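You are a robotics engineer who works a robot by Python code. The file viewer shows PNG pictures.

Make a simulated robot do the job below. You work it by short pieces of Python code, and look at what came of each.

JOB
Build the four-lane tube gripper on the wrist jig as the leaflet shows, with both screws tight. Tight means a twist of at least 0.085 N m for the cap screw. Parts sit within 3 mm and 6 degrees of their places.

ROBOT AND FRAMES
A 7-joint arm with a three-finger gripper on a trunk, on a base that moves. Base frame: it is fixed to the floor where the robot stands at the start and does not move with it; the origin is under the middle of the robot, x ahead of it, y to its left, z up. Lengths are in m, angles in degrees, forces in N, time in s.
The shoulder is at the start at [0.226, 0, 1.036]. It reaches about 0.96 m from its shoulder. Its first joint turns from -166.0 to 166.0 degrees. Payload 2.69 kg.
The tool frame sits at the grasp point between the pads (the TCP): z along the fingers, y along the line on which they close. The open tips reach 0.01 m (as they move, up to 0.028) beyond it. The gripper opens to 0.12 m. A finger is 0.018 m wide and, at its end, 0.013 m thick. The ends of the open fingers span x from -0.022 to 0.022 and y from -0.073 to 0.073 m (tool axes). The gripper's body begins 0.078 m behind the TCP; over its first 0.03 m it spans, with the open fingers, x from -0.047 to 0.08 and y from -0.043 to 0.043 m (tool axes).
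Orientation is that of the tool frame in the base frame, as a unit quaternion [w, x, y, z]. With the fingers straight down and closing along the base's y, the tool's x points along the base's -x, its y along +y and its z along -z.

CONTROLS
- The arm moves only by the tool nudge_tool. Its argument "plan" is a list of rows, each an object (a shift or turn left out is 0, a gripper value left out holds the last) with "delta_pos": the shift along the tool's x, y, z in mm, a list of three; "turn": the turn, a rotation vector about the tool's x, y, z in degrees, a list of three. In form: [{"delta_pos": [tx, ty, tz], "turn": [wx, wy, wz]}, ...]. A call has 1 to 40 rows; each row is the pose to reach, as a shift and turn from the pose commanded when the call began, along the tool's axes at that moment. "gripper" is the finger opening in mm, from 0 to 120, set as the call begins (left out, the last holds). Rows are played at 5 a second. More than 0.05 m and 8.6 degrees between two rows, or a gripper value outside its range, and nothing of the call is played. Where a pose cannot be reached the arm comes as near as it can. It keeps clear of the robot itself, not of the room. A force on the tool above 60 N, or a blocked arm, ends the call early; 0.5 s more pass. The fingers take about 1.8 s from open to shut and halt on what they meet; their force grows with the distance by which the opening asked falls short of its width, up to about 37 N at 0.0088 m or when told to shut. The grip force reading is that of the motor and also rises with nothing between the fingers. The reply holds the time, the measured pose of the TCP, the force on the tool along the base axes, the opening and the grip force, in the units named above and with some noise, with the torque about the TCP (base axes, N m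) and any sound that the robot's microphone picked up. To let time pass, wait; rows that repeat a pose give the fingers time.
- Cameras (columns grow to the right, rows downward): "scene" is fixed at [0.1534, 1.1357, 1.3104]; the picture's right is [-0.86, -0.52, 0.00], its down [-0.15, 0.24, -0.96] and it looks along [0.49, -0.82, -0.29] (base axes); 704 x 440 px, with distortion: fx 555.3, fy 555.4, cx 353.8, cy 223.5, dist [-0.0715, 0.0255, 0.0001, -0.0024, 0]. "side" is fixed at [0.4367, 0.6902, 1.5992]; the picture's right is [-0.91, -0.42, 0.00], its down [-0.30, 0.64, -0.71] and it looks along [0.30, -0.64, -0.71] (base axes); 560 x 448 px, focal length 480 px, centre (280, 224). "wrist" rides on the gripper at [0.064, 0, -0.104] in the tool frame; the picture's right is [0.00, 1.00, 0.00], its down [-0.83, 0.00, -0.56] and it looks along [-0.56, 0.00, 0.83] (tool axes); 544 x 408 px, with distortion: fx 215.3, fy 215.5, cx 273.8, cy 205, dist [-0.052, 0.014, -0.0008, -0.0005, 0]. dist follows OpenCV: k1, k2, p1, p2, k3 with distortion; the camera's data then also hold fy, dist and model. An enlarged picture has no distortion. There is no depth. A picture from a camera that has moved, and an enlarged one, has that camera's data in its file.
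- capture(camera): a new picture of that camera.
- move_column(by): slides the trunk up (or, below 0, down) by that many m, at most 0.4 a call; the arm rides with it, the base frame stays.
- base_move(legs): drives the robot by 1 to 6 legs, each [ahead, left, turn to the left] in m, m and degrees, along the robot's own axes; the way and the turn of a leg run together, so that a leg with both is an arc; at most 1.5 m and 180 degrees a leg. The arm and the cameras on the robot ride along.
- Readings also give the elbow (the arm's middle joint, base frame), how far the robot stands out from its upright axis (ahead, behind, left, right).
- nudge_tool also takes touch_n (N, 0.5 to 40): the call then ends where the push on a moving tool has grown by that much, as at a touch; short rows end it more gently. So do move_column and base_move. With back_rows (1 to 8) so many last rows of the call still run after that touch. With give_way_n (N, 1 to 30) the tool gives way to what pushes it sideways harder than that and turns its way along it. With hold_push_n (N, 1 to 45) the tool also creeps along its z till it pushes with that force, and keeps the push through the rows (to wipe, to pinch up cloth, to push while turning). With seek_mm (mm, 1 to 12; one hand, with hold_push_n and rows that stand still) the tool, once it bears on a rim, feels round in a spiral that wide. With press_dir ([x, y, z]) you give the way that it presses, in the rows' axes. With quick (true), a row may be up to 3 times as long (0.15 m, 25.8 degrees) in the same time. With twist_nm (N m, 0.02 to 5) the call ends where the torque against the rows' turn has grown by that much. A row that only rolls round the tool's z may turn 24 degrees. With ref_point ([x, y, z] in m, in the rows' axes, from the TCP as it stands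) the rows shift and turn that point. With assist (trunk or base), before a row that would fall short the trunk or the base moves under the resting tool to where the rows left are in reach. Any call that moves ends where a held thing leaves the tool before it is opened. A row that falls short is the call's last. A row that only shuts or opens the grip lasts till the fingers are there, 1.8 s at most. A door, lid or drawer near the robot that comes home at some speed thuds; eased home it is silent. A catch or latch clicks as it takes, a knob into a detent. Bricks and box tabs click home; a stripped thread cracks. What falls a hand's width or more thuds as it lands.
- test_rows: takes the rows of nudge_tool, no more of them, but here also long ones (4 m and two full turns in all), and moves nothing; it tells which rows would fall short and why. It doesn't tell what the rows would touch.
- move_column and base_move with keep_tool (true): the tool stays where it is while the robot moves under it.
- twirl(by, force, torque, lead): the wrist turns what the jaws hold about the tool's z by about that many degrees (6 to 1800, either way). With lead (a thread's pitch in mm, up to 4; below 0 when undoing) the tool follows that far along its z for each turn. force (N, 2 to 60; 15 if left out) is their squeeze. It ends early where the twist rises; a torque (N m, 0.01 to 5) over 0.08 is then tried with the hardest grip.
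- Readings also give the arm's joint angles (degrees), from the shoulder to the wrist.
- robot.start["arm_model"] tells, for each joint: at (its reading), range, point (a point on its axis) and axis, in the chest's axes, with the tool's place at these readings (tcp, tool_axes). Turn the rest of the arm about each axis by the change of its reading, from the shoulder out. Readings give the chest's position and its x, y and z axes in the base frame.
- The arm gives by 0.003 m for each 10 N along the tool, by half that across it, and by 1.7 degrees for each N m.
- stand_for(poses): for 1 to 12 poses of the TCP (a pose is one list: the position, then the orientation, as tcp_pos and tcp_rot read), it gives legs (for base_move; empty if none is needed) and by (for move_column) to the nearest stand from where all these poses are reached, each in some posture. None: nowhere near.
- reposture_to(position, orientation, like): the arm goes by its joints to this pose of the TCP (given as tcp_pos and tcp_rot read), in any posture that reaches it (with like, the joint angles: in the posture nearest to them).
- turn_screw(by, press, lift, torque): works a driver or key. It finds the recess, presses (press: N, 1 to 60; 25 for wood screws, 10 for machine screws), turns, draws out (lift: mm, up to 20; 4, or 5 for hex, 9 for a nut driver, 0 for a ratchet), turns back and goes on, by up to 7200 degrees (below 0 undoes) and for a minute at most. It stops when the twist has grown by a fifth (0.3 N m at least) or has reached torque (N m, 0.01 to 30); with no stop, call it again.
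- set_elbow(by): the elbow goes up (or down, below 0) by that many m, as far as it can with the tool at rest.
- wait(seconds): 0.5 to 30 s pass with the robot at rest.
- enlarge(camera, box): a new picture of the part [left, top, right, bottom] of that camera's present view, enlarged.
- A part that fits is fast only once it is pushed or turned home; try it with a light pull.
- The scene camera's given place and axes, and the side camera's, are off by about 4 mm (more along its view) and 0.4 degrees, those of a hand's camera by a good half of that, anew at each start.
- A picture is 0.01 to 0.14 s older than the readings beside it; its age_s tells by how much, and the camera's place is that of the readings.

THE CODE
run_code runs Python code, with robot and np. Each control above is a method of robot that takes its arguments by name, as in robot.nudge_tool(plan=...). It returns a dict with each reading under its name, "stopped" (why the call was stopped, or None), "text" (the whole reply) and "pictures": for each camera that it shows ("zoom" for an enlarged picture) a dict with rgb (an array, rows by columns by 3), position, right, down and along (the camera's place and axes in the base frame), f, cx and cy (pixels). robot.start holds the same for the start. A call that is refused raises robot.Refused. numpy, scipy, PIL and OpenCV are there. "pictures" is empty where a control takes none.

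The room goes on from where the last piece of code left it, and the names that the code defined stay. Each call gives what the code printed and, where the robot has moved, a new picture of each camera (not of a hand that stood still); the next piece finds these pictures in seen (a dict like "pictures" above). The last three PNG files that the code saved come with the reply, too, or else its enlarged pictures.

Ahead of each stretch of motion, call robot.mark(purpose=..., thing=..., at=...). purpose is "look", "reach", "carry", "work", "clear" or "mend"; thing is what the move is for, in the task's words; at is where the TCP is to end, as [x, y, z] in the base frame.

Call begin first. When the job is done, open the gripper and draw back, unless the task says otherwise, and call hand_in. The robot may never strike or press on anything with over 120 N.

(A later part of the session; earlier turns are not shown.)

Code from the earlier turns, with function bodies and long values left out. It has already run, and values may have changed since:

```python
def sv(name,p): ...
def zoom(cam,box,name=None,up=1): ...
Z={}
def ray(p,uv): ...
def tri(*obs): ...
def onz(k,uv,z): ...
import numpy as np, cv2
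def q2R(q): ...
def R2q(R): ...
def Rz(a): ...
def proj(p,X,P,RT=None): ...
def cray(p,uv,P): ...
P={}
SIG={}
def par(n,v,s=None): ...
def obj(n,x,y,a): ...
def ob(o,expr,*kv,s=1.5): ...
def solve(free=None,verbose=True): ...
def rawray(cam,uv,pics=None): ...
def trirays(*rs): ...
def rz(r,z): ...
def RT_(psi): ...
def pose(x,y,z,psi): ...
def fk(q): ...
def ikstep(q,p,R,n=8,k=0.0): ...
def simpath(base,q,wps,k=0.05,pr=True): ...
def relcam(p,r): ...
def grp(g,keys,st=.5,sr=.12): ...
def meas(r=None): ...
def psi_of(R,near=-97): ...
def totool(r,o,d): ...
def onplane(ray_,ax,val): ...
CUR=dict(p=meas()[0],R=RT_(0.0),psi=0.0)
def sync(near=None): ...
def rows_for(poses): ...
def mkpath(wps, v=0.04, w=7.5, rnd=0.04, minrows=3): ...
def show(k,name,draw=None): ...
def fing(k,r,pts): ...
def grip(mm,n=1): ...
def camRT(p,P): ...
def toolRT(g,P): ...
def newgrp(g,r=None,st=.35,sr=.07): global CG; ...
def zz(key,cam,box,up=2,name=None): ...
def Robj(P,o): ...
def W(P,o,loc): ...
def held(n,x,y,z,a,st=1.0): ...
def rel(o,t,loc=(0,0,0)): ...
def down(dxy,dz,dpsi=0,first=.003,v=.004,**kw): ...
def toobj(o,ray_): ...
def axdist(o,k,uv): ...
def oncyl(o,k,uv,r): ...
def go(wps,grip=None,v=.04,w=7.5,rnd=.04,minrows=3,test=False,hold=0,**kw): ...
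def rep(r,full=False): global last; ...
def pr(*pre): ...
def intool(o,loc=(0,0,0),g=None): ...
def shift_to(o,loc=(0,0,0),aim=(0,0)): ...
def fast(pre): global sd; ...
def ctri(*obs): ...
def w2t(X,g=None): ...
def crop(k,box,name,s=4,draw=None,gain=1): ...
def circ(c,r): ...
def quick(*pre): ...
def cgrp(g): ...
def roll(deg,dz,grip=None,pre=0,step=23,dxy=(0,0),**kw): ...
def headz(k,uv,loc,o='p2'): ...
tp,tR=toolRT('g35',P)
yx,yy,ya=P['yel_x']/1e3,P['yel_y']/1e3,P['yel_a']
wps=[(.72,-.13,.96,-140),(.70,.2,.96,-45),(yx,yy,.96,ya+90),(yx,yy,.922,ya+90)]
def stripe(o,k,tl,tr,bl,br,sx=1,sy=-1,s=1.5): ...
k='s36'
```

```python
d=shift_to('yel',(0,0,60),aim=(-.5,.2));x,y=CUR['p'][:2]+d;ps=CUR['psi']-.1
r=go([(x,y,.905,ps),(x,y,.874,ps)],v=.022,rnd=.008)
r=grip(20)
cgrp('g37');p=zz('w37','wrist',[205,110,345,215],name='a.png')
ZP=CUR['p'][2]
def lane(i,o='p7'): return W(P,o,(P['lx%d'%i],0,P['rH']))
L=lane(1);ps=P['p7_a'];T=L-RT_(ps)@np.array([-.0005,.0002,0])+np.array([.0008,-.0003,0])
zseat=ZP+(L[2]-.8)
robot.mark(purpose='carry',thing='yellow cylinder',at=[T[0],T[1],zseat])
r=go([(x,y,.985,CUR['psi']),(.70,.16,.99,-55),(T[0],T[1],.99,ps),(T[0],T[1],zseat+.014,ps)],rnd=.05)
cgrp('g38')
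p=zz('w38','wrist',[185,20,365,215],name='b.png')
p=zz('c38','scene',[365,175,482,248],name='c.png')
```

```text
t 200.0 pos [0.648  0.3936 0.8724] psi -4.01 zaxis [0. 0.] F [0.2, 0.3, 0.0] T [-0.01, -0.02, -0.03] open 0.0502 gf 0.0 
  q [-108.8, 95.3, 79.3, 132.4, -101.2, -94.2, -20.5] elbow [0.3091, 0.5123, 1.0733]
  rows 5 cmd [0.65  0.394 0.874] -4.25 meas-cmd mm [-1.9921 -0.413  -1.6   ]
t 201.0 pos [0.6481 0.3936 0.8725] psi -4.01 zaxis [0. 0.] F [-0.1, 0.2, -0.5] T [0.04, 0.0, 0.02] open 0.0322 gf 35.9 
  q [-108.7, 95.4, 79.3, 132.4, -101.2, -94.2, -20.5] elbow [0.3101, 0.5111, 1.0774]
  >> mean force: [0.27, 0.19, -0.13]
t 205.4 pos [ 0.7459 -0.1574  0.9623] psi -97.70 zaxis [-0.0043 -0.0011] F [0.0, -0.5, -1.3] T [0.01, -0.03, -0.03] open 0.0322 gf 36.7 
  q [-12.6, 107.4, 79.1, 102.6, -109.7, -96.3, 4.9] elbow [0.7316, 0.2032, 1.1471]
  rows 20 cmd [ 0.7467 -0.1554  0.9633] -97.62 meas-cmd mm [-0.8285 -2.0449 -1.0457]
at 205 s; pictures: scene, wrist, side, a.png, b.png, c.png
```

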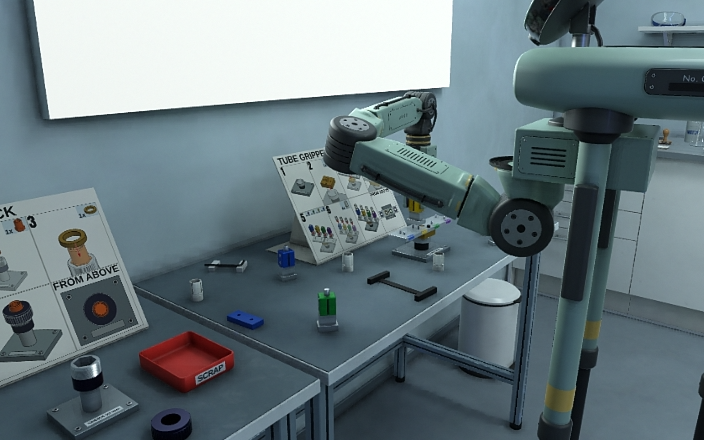

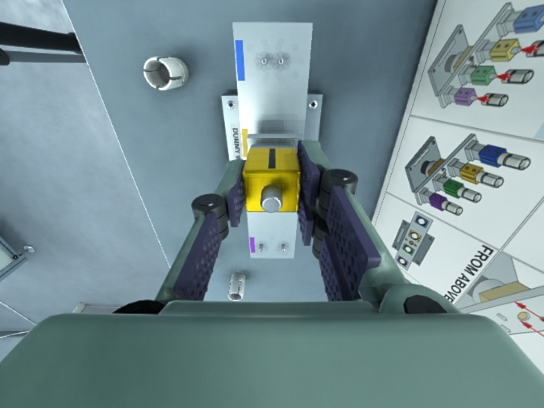

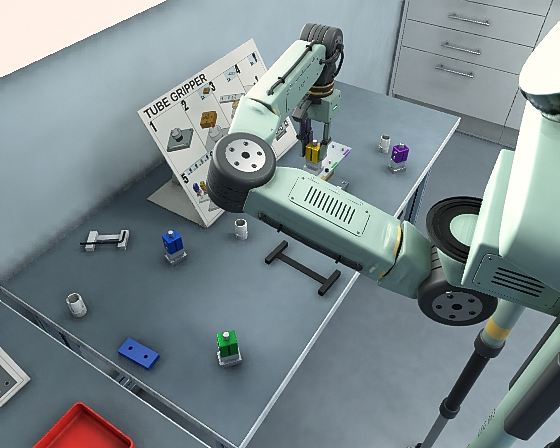

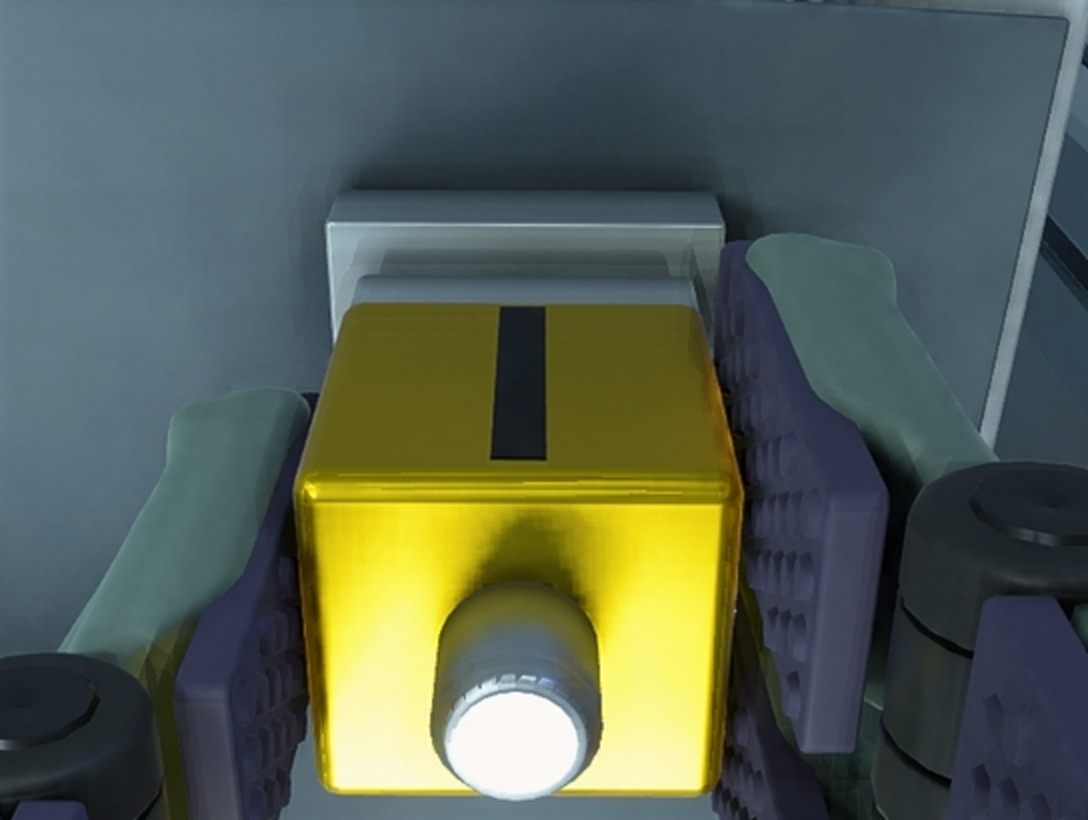

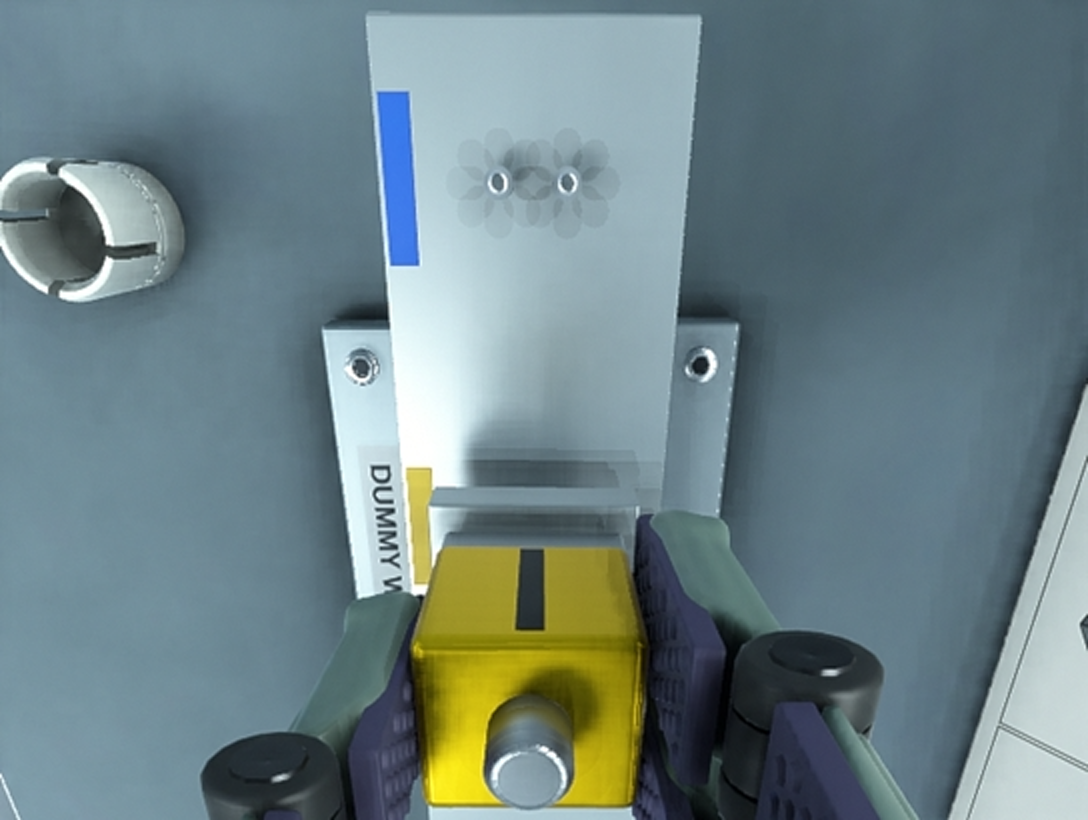

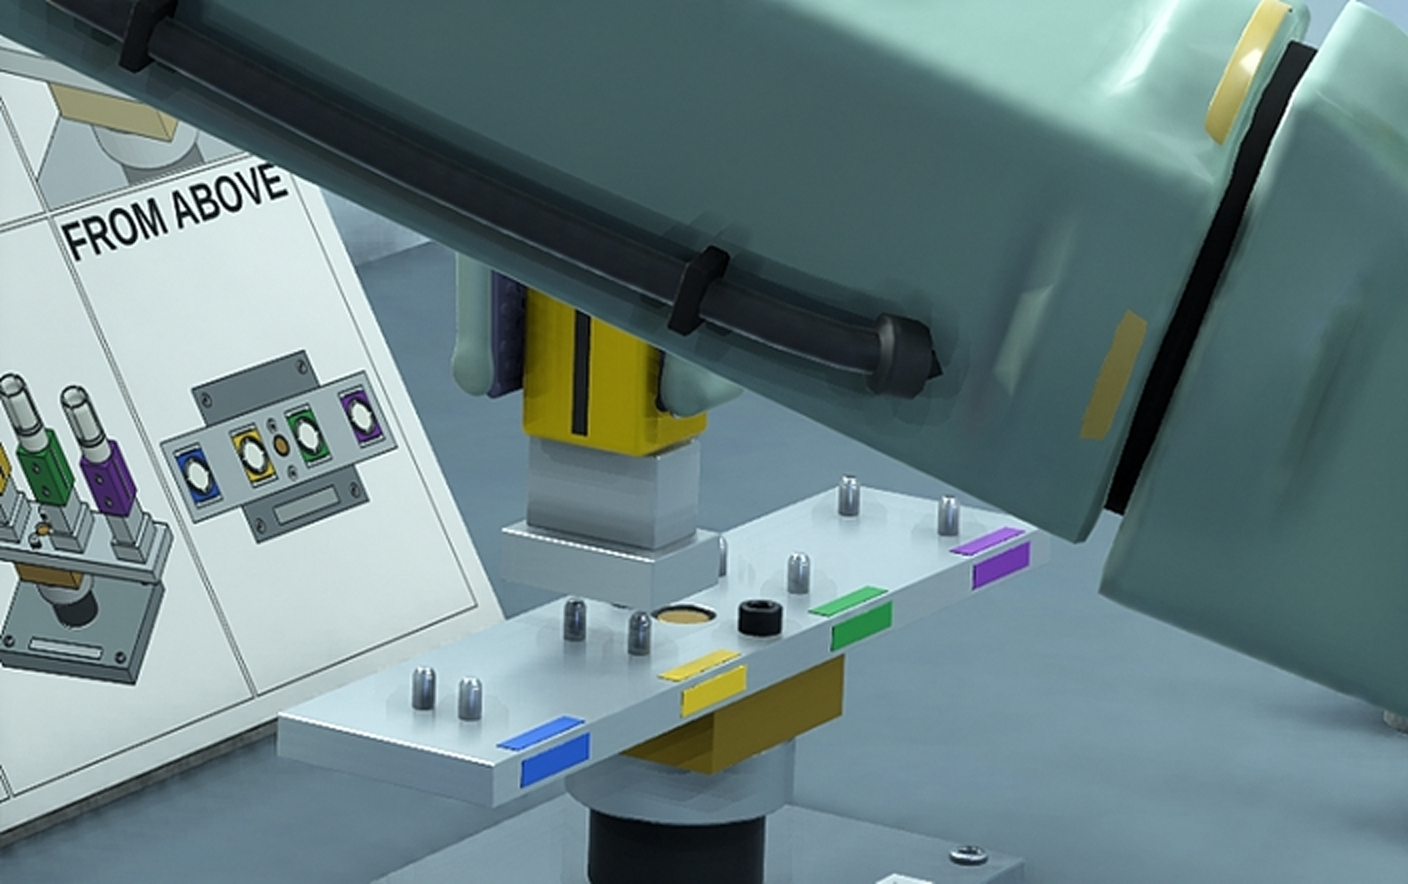

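```python
p=zz('w38b','wrist',[205,110,345,215],name='a.png')
p=zz('s38','side',[272,120,365,194.4],name='b.png')
p=zz('w38c','wrist',[227,205,318,273],name='c.png')
```

```text
at 205 s; pictures: a.png, b.png, c.png
```

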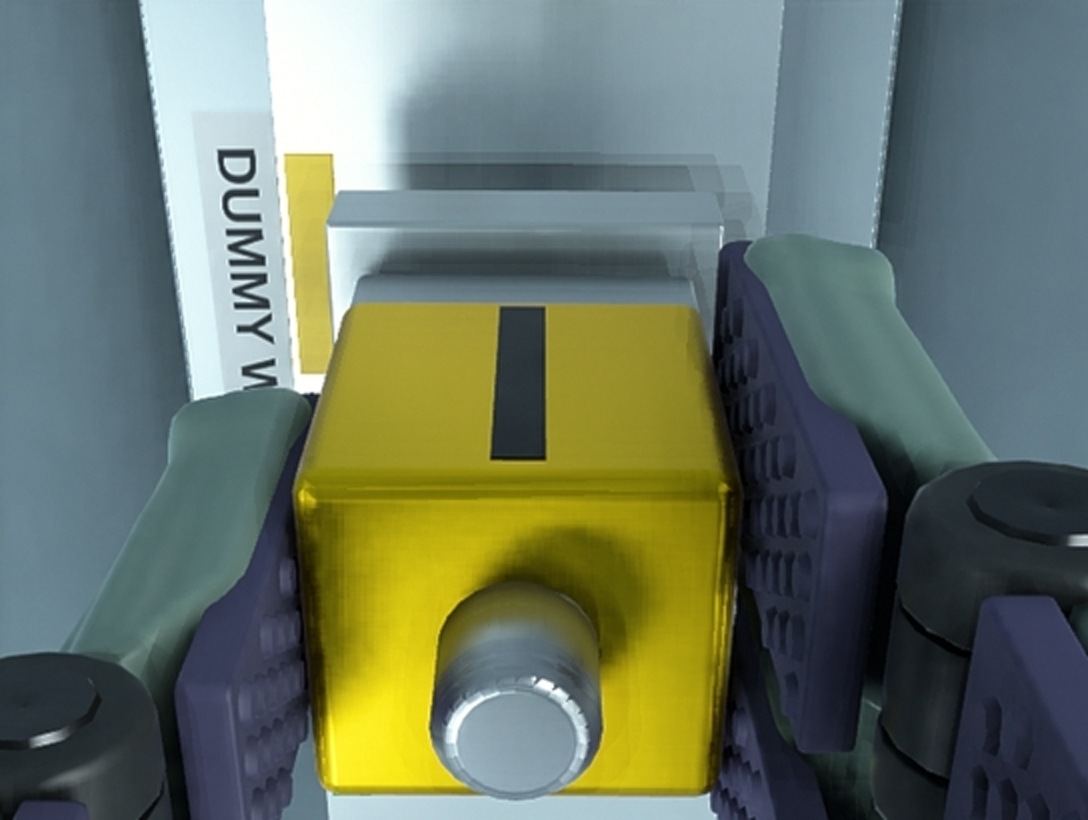

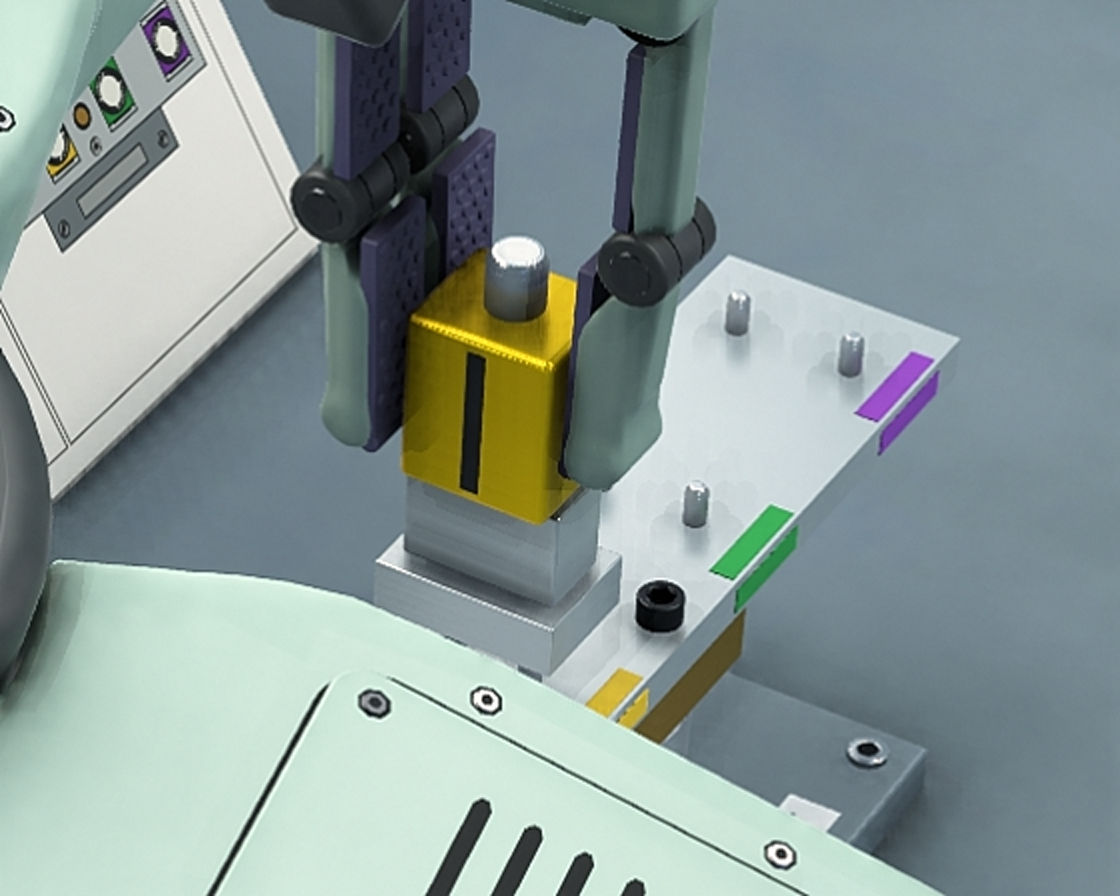

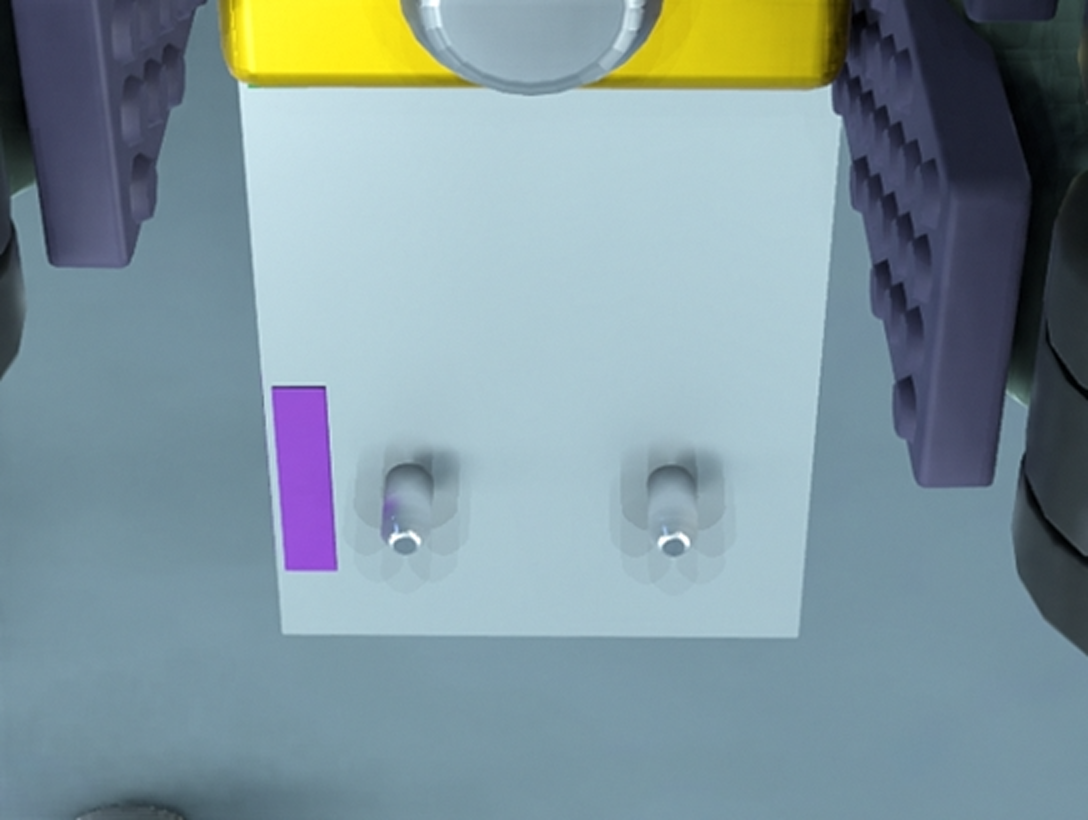

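```python
held('hy',746,-155,89,-187.6,.6)
k='w38b'
stripe('hy',k,(491,459),(546,460),(499,307),(545,308),sx=-1)
ob('hy','(fL,-fW,fH)',(k,(327,225)));ob('hy','(-fL,-fW,fH)',(k,(724,226)));ob('hy','(0,0,cH)',(k,(516,742)),s=2);ob('hy','(fL,-fW,0)',(k,(340,190)),s=2.5);ob('hy','(-fL,-fW,0)',(k,(714,192)),s=2.5)
k='c38'
ob('hy','(-fL,-fW,fH)',(k,(502,529)));ob('hy','(fL,-fW,fH)',(k,(654,559)));ob('hy','(fL,fW,fH)',(k,(720,533)));stripe('hy',k,None,None,(573,434),(587,436))
k='s38'
ob('hy','(-fL,-fW,fH)',(k,(376,562)));ob('hy','(fL,-fW,fH)',(k,(554,631)));ob('hy','(fL,fW,fH)',(k,(621,555)));ob('hy','(0,0,cH)',(k,(518,251)));stripe('hy',k,(468,352),(485,357),(461,488),(477,494))
k='w38'
ob('p7','(-rL,-rW,rH)',(k,(366,14)));ob('p7','(-rL,rW,rH)',(k,(702,16)));ob('p7','(lx0,-ly0,rH+rP)',(k,(498.5,182.5)));ob('p7','(lx0,ly0,rH+rP)',(k,(568,183)))
ob('jig','(-jL+jS,-jW+jS,jSz)',(k,(361,367)));ob('jig','(-jL+jS,jW-jS,jSz)',(k,(702,365)))
k='w38c'
ob('p7','(lx3,-ly3,rH+rP)',(k,(405,543)));ob('p7','(lx3,ly3,rH+rP)',(k,(673,544.5)));ob('p7','(rL,-rW,rH)',(k,(282,634)));ob('p7','(rL,rW,rH)',(k,(799,638)))
quick('hy_','g38_','p7_')
def offs(h,i,o):
    d=(W(P,h,(0,0,0))-lane(i,o))*1e3;dy=(P[h+'_a']+90-P[o+'_a']+90)%180-90
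    print('foot minus lane',d,'yaw',dy,'tilt',P[h+'_rx'],P[h+'_ry'],'in tool',intool(h));return d,dy
d,dy=offs('hy',1,'p7')
```

```text
rms 0.5356425670061647
p7_x=741.89(0.08)  p7_y=-186.73(0.09)  p7_a=-97.62(0.05)  p7_z=51.94(0.05)  g38_t0=-0.40(0.14)  g38_r0=-0.10(0.07)  g38_t1=-0.32(0.16)  g38_r1=0.18(0.09)  g38_t2=-0.83(0.18)  g38_r2=0.07(0.06)  hy_x=746.37(0.12)  hy_y=-156.38(0.17)  hy_a=-187.36(0.23)  hy_z=90.49(0.16)  hy_rx=-0.22(0.14)  hy_ry=-0.04(0.11)
foot minus lane [ 0.305  -0.7938 15.1296] yaw 0.26307599128898573 tilt -0.2152985256009414 -0.039616376066244983 in tool (array([-0.5322,  0.3366, 72.0373]), np.float64(-97.55044261921826))
at 205 s; pictures: none, as the robot has not moved
```

```python
def seat(d,dy,extra=2.5,touch=4,v=.003):
    z0=meas()[0][2];zc=CUR['p'][2]
    r=down((-d[0],-d[1]),(d[2]+extra)*1e-3,dpsi=-dy,first=.002,v=v,touch_n=touch)
    tr=(z0-meas()[0][2])*1e3;print('travel',tr,'expected',d[2])
    if r['stopped'] and abs(tr-d[2])<2: CUR['p'][2]=zc-d[2]*1e-3
    return r
r=seat(d,dy*.7)
cgrp('g39')
p=zz('c39','scene',[365,175,482,248],name='a.png')
```

```text
t 207.6 pos [ 0.746  -0.1559  0.9484] psi -97.54 zaxis [-0.0015 -0.0013] F [0.3, -0.6, 0.6] T [0.03, 0.04, 0.03] open 0.0322 gf 37.0 
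  q [-13.0, 107.0, 80.5, 103.8, -109.0, -94.8, 4.6] elbow [0.7323, 0.2023, 1.141]
  >> heard: snap
  >> stopped in row 9: the force on the tool changed by as much as was asked; the commanded pose now lies on the row's line, as far along as the tool got
  rows 9 cmd [ 0.7464 -0.1546  0.9484] -97.8 meas-cmd mm [-0.4234 -1.3386  0.0055]
travel 13.900000000000023 expected 15.129575569812982
at 208 s; pictures: scene, wrist, side, a.png
```

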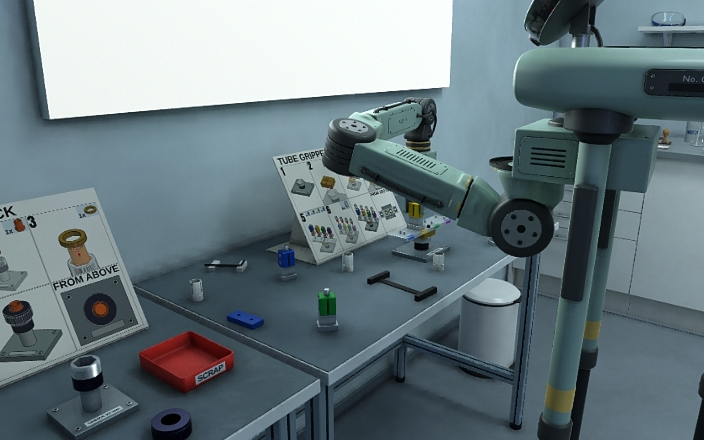

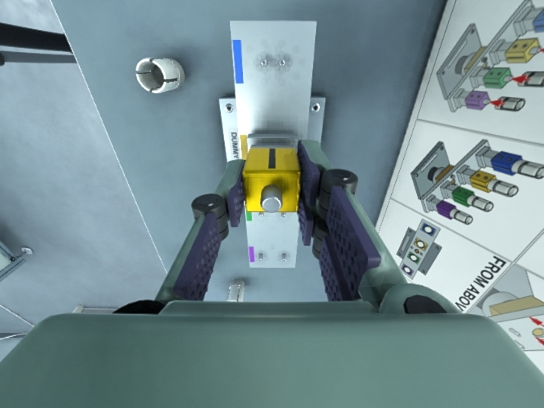

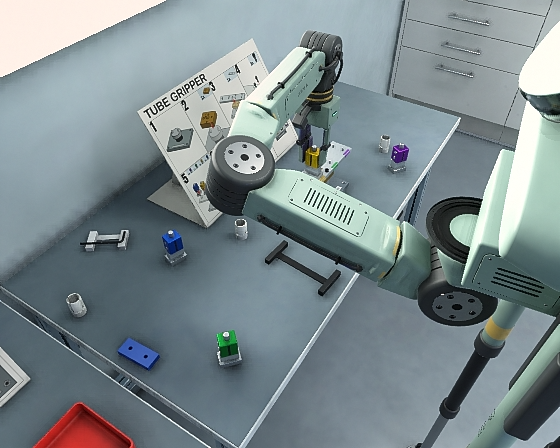

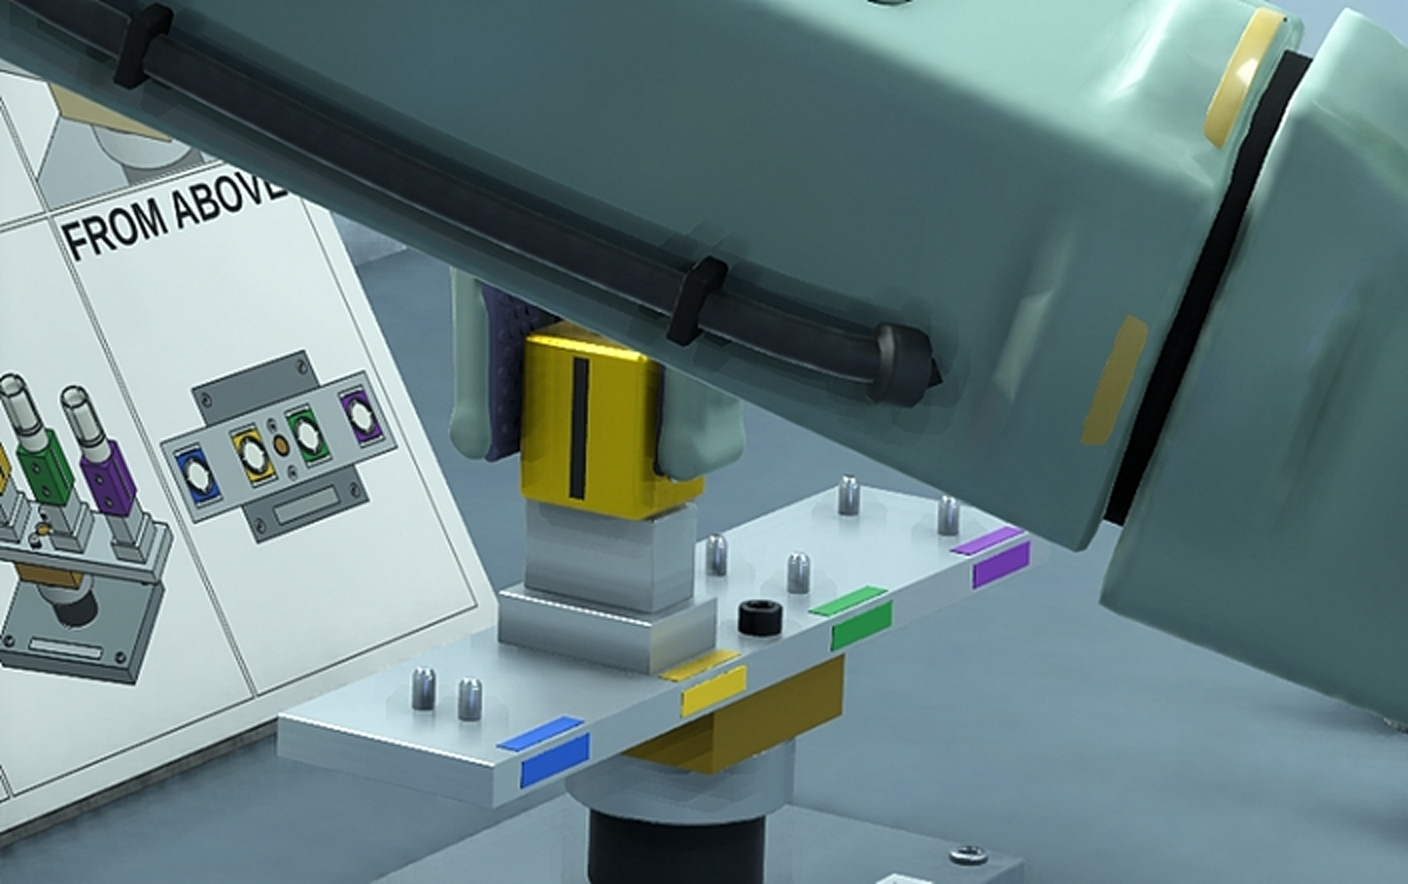

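```python
def seated(name,i,o='p7'):
    L=lane(i,o);obj(name,L[0]*1e3,L[1]*1e3,P[o+'_a']-90);par(name+'_z',L[2]*1e3-P['tz'])
seated('sy',1)
def box(o,lx,ly,z0,z1):
    c=[(-lx,-ly),(lx,-ly),(lx,ly),(-lx,ly),(-lx,-ly)]
    return [W(P,o,[(a,b,z) for a,b in c]) for z in (z0,z1)]
for loc,uv in [((-P['fL'],-P['fW'],P['fH']),(499,592)),((P['fL'],-P['fW'],P['fH']),(651,624)),((P['fL'],P['fW'],P['fH']),(717,597))]: print(proj(Z['c39'],W(P,'sy',loc),P),uv)
crop('c39',(480,560,780,720),'a.png',4,box('sy',P['fL'],P['fW'],0,P['fH']));
crop('c39',(480,560,780,720),'b.png',4);
```

```text
[499.3025 595.3117] (499, 592)
[650.4542 627.9933] (651, 624)
[717.0763 599.9136] (717, 597)
at 208 s; pictures: a.png, b.png
```

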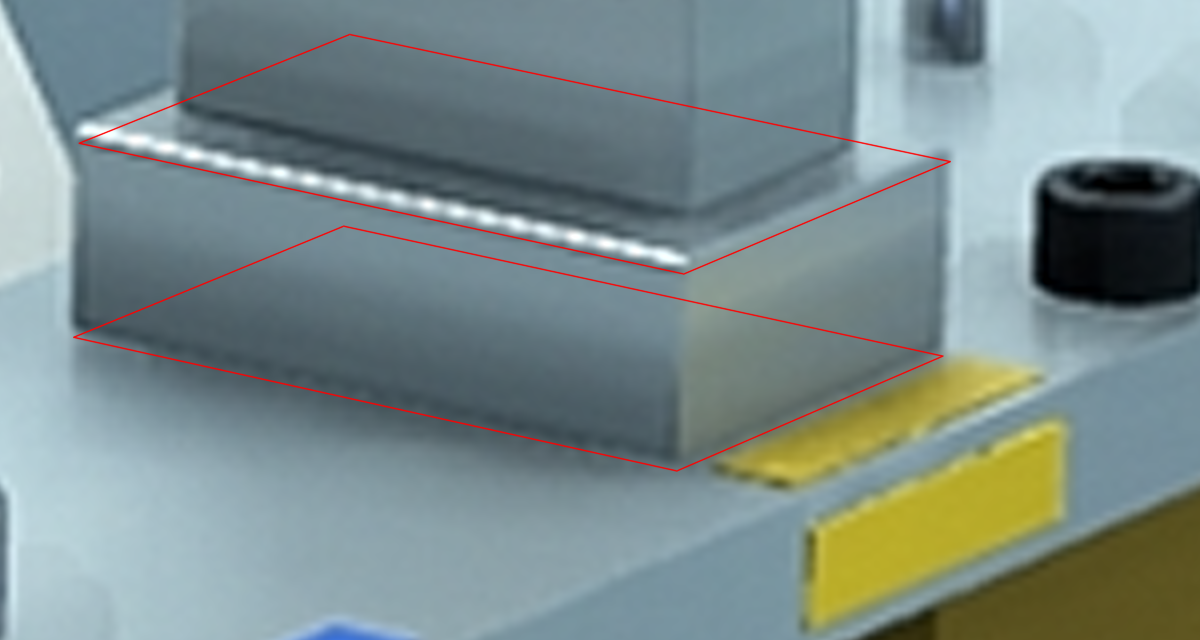

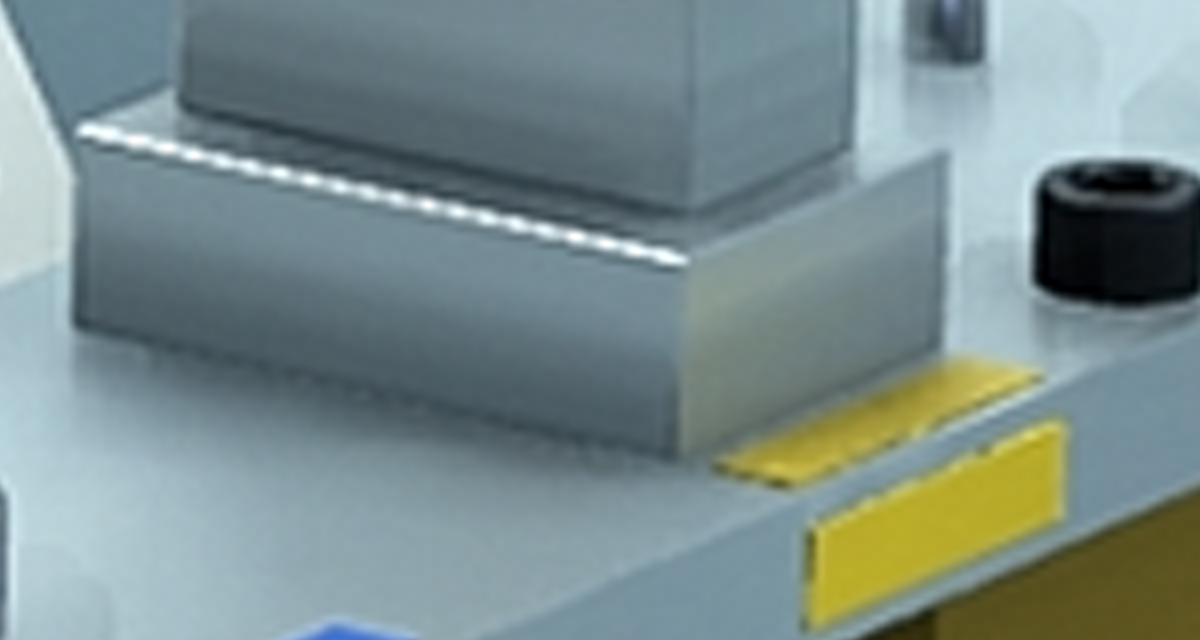

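```python
robot.mark(purpose='work',thing='yellow cylinder',at=[float(v) for v in CUR['p']])
r=go([(CUR['p'][0],CUR['p'][1],CUR['p'][2]-.0025,CUR['psi'])],v=.0015,hold=1,touch_n=12)
p=zz('c40','scene',[365,175,482,248])
crop('c40',(480,560,780,720),'a.png',4,box('sy',P['fL'],P['fW'],0,P['fH']));
show('c40','b.png')
```

```text
t 209.0 pos [ 0.746  -0.1558  0.9484] psi -97.54 zaxis [-0.0015 -0.0013] F [0.0, 0.3, 4.0] T [0.06, 0.03, 0.0] open 0.0322 gf 37.1 
  q [-13.0, 106.9, 80.5, 103.7, -108.9, -94.8, 4.6] elbow [0.7323, 0.2023, 1.141]
  rows 6 cmd [ 0.7464 -0.1546  0.9457] -97.8 meas-cmd mm [-0.4234 -1.2386  2.6839]
at 209 s; pictures: scene, wrist, side, a.png, b.png
```

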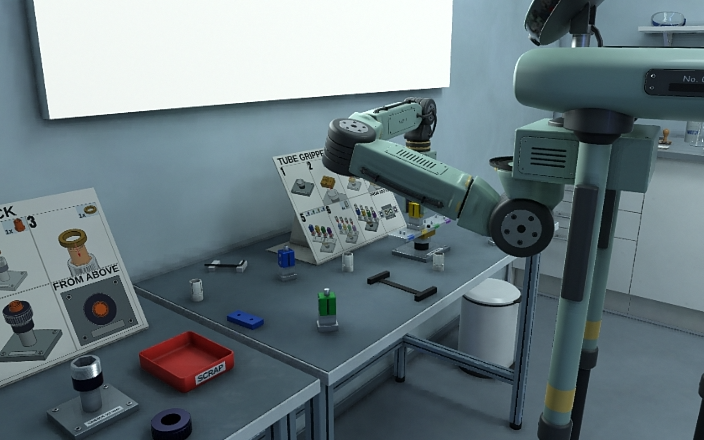

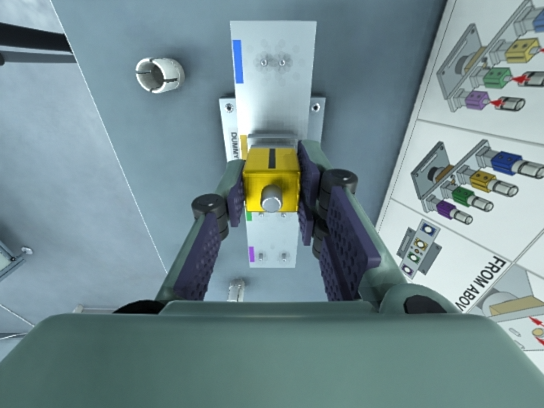

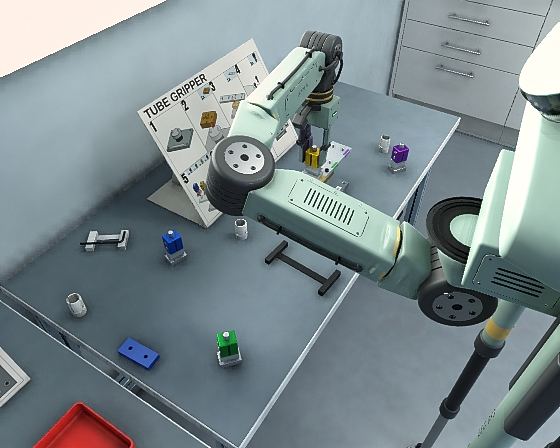

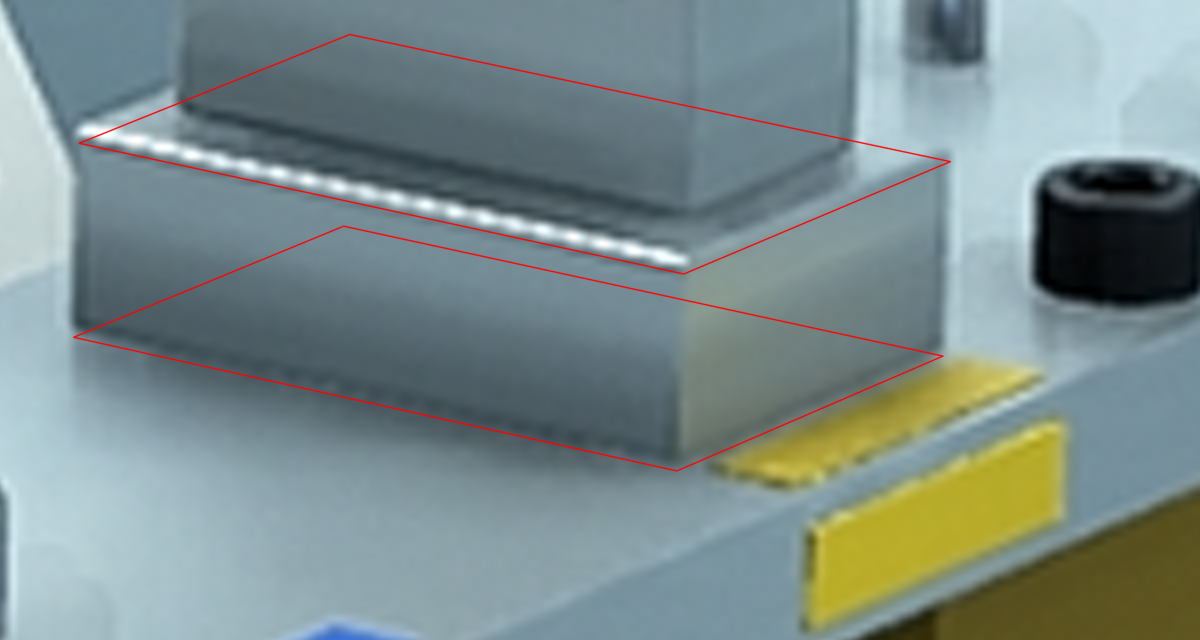

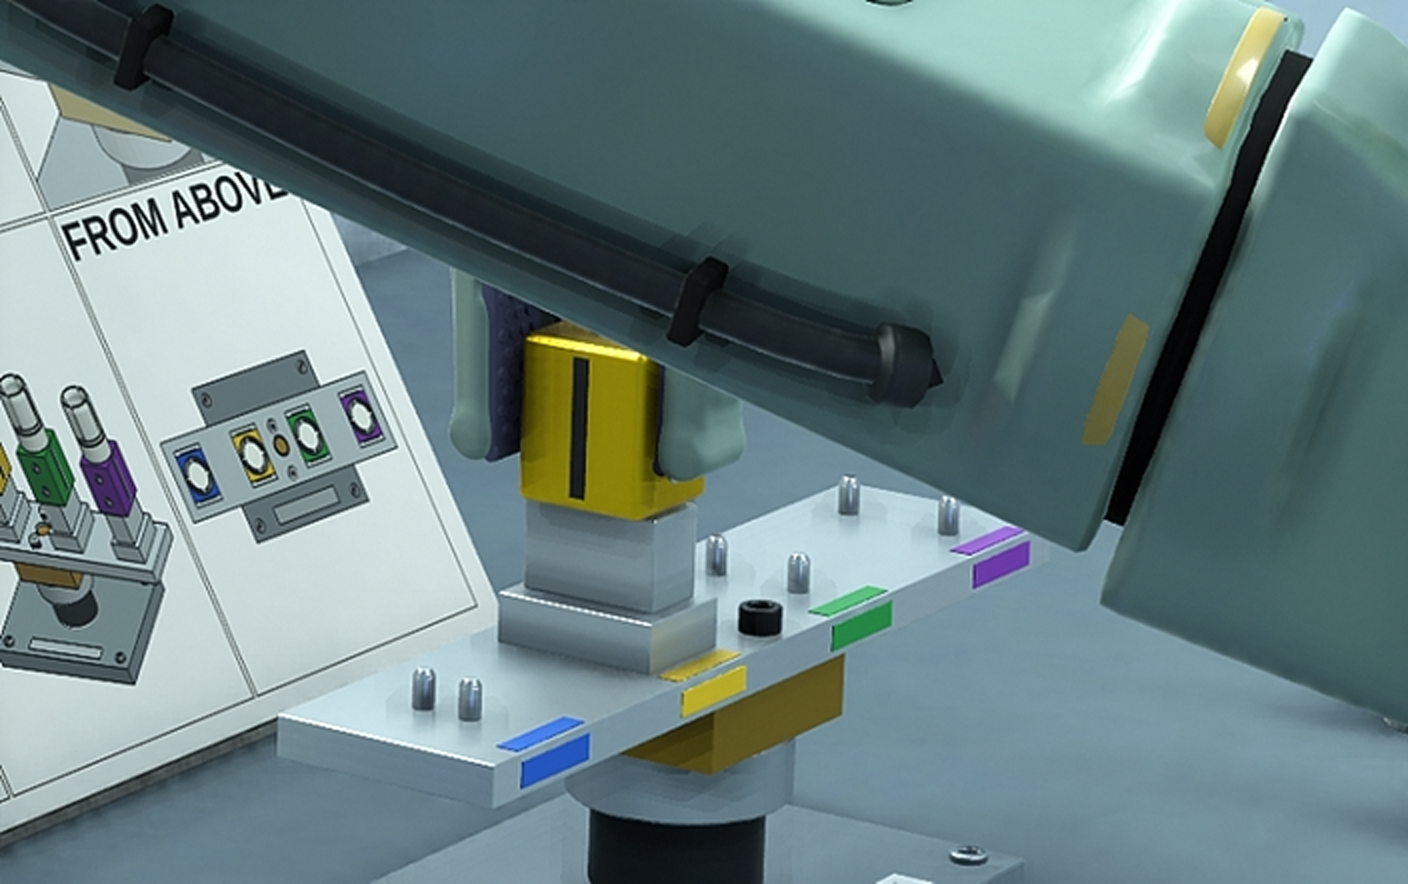

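```python
robot.mark(purpose='clear',thing='yellow cylinder',at=[CUR['p'][0],CUR['p'][1],1.0])
r=grip(50)
p=zz('c41','scene',[365,175,482,248])
gx,gy,ga=P['grn_x']/1e3+.001,P['grn_y']/1e3+.0003,P['grn_a']
robot.mark(purpose='reach',thing='green cylinder',at=[gx,gy,0.873])
x,y,z=CUR['p']
r=go([(x,y,1.02,CUR['psi']),(gx,gy,.975,ga+90),(gx,gy,.922,ga+90)],rnd=.035)
cgrp('g42')
p=zz('w42','wrist',[205,95,345,200],name='a.png')
p=zz('s42','side',[272,120,365,194.4],name='b.png')
```

```text
t 210.2 pos [ 0.746  -0.1559  0.9484] psi -97.54 zaxis [-0.0013  0.0015] F [0.4, 0.0, 0.0] T [-0.01, 0.02, -0.01] open 0.0502 gf 0.0 
  q [-13.0, 106.9, 80.4, 103.7, -109.0, -94.9, 4.6] elbow [0.7323, 0.2023, 1.141]
  >> mean force: [-0.22, -0.14, 0.1]
t 214.1 pos [0.7113 0.3199 0.9216] psi -48.92 zaxis [-0.0015 -0.0081] F [-0.6, 0.9, -0.1] T [-0.03, -0.02, -0.03] open 0.0502 gf 0.0 
  q [-92.3, 100.9, 74.1, 127.9, -108.8, -95.4, 10.8] elbow [0.4119, 0.514, 1.1068]
  rows 17 cmd [0.7129 0.3186 0.922 ] -48.67 meas-cmd mm [-1.6025  1.2678 -0.4   ]
at 214 s; pictures: scene, wrist, side, a.png, b.png
```

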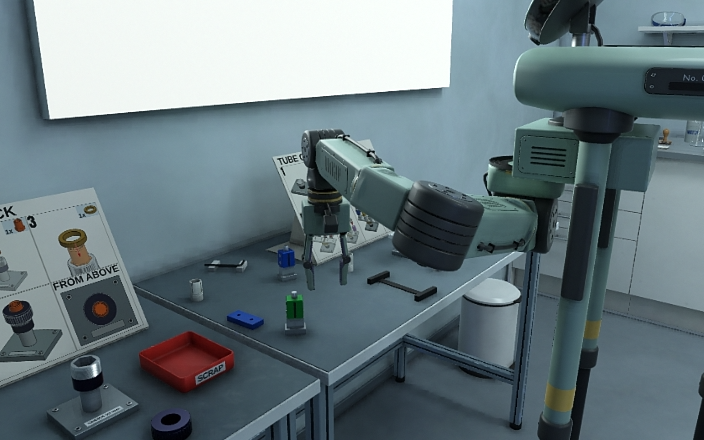

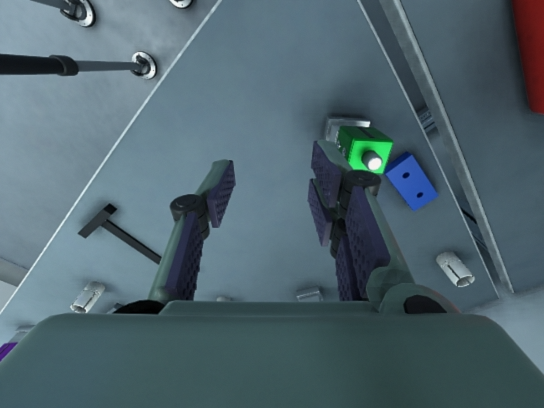

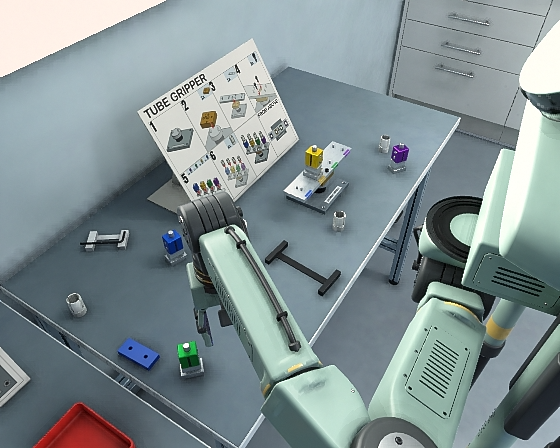

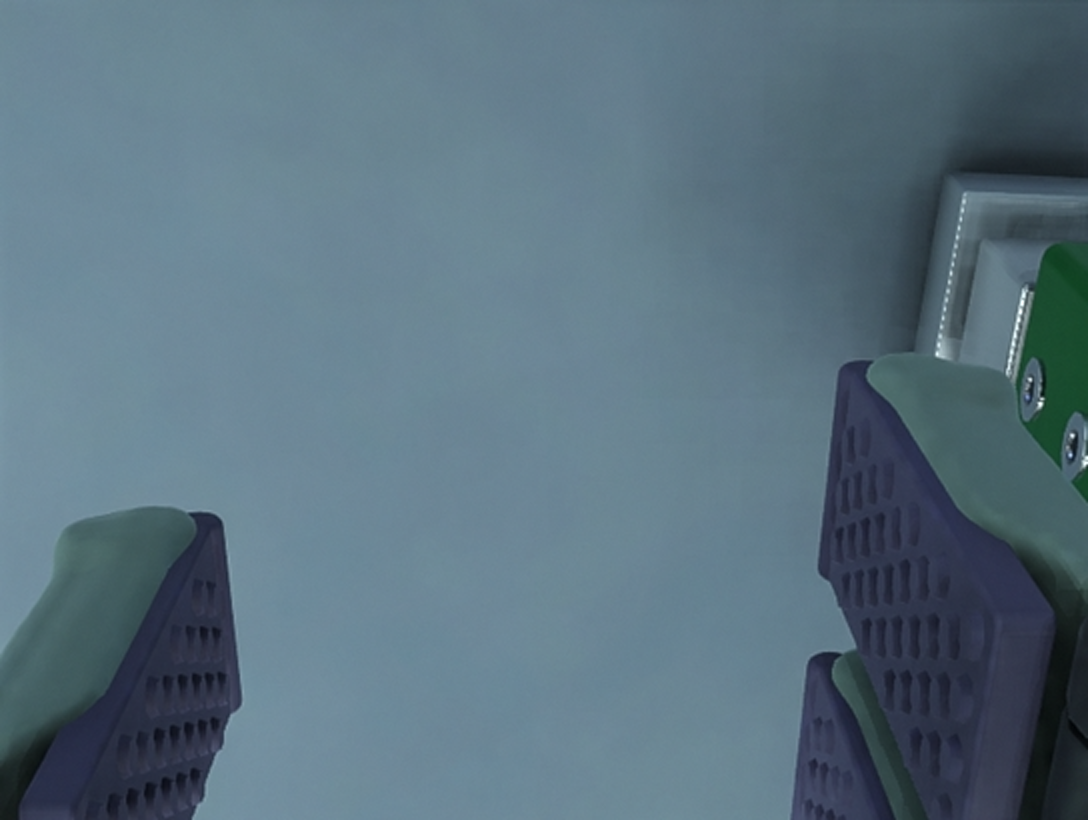

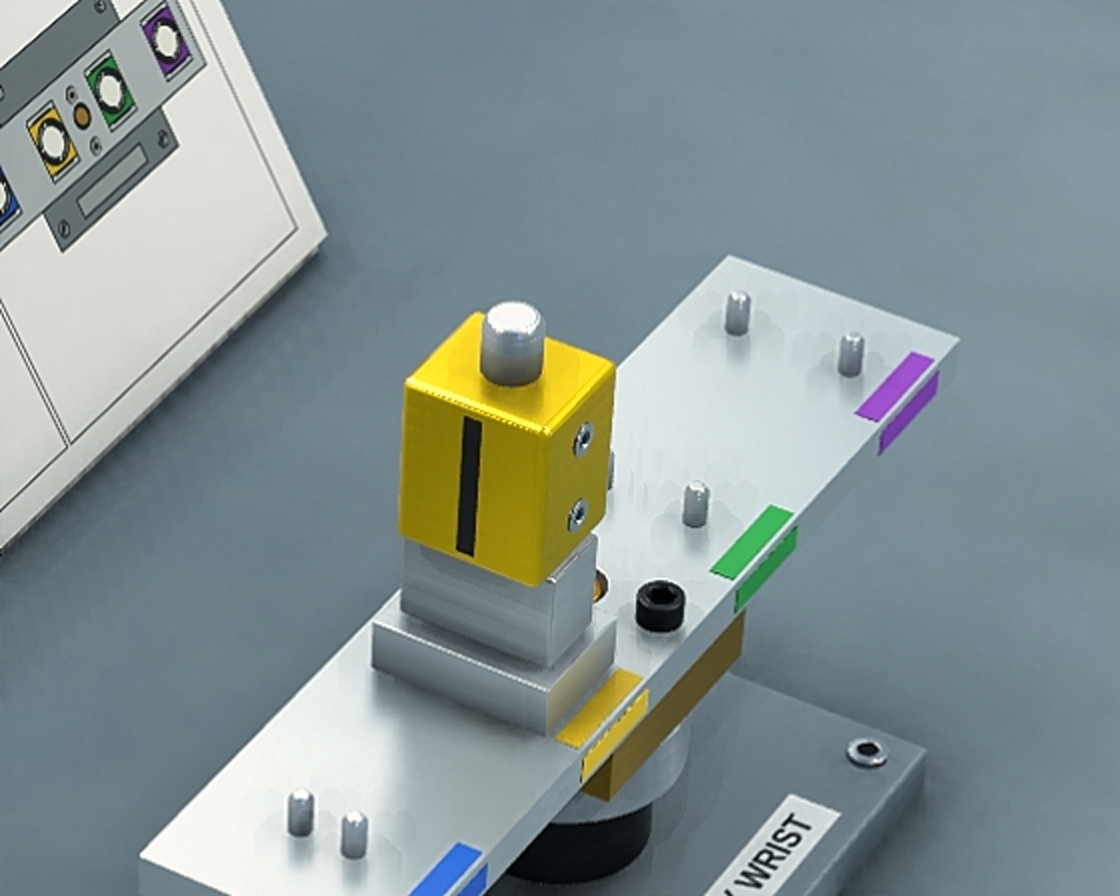

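```python
p=zz('w42b','wrist',[310,100,420,190],name='a.png')
p=zz('c42','scene',[235,270,352,343],name='b.png')
p=zz('s42b','side',[130,315,240,403],name='c.png')
a=robot.start['pictures']['scene']['rgb'].astype(int);b=seen['scene']['rgb'].astype(int)
print(robot.capture(camera='scene')['text'])
```

```text
taken
at 214 s; pictures: a.png, b.png, c.png
```

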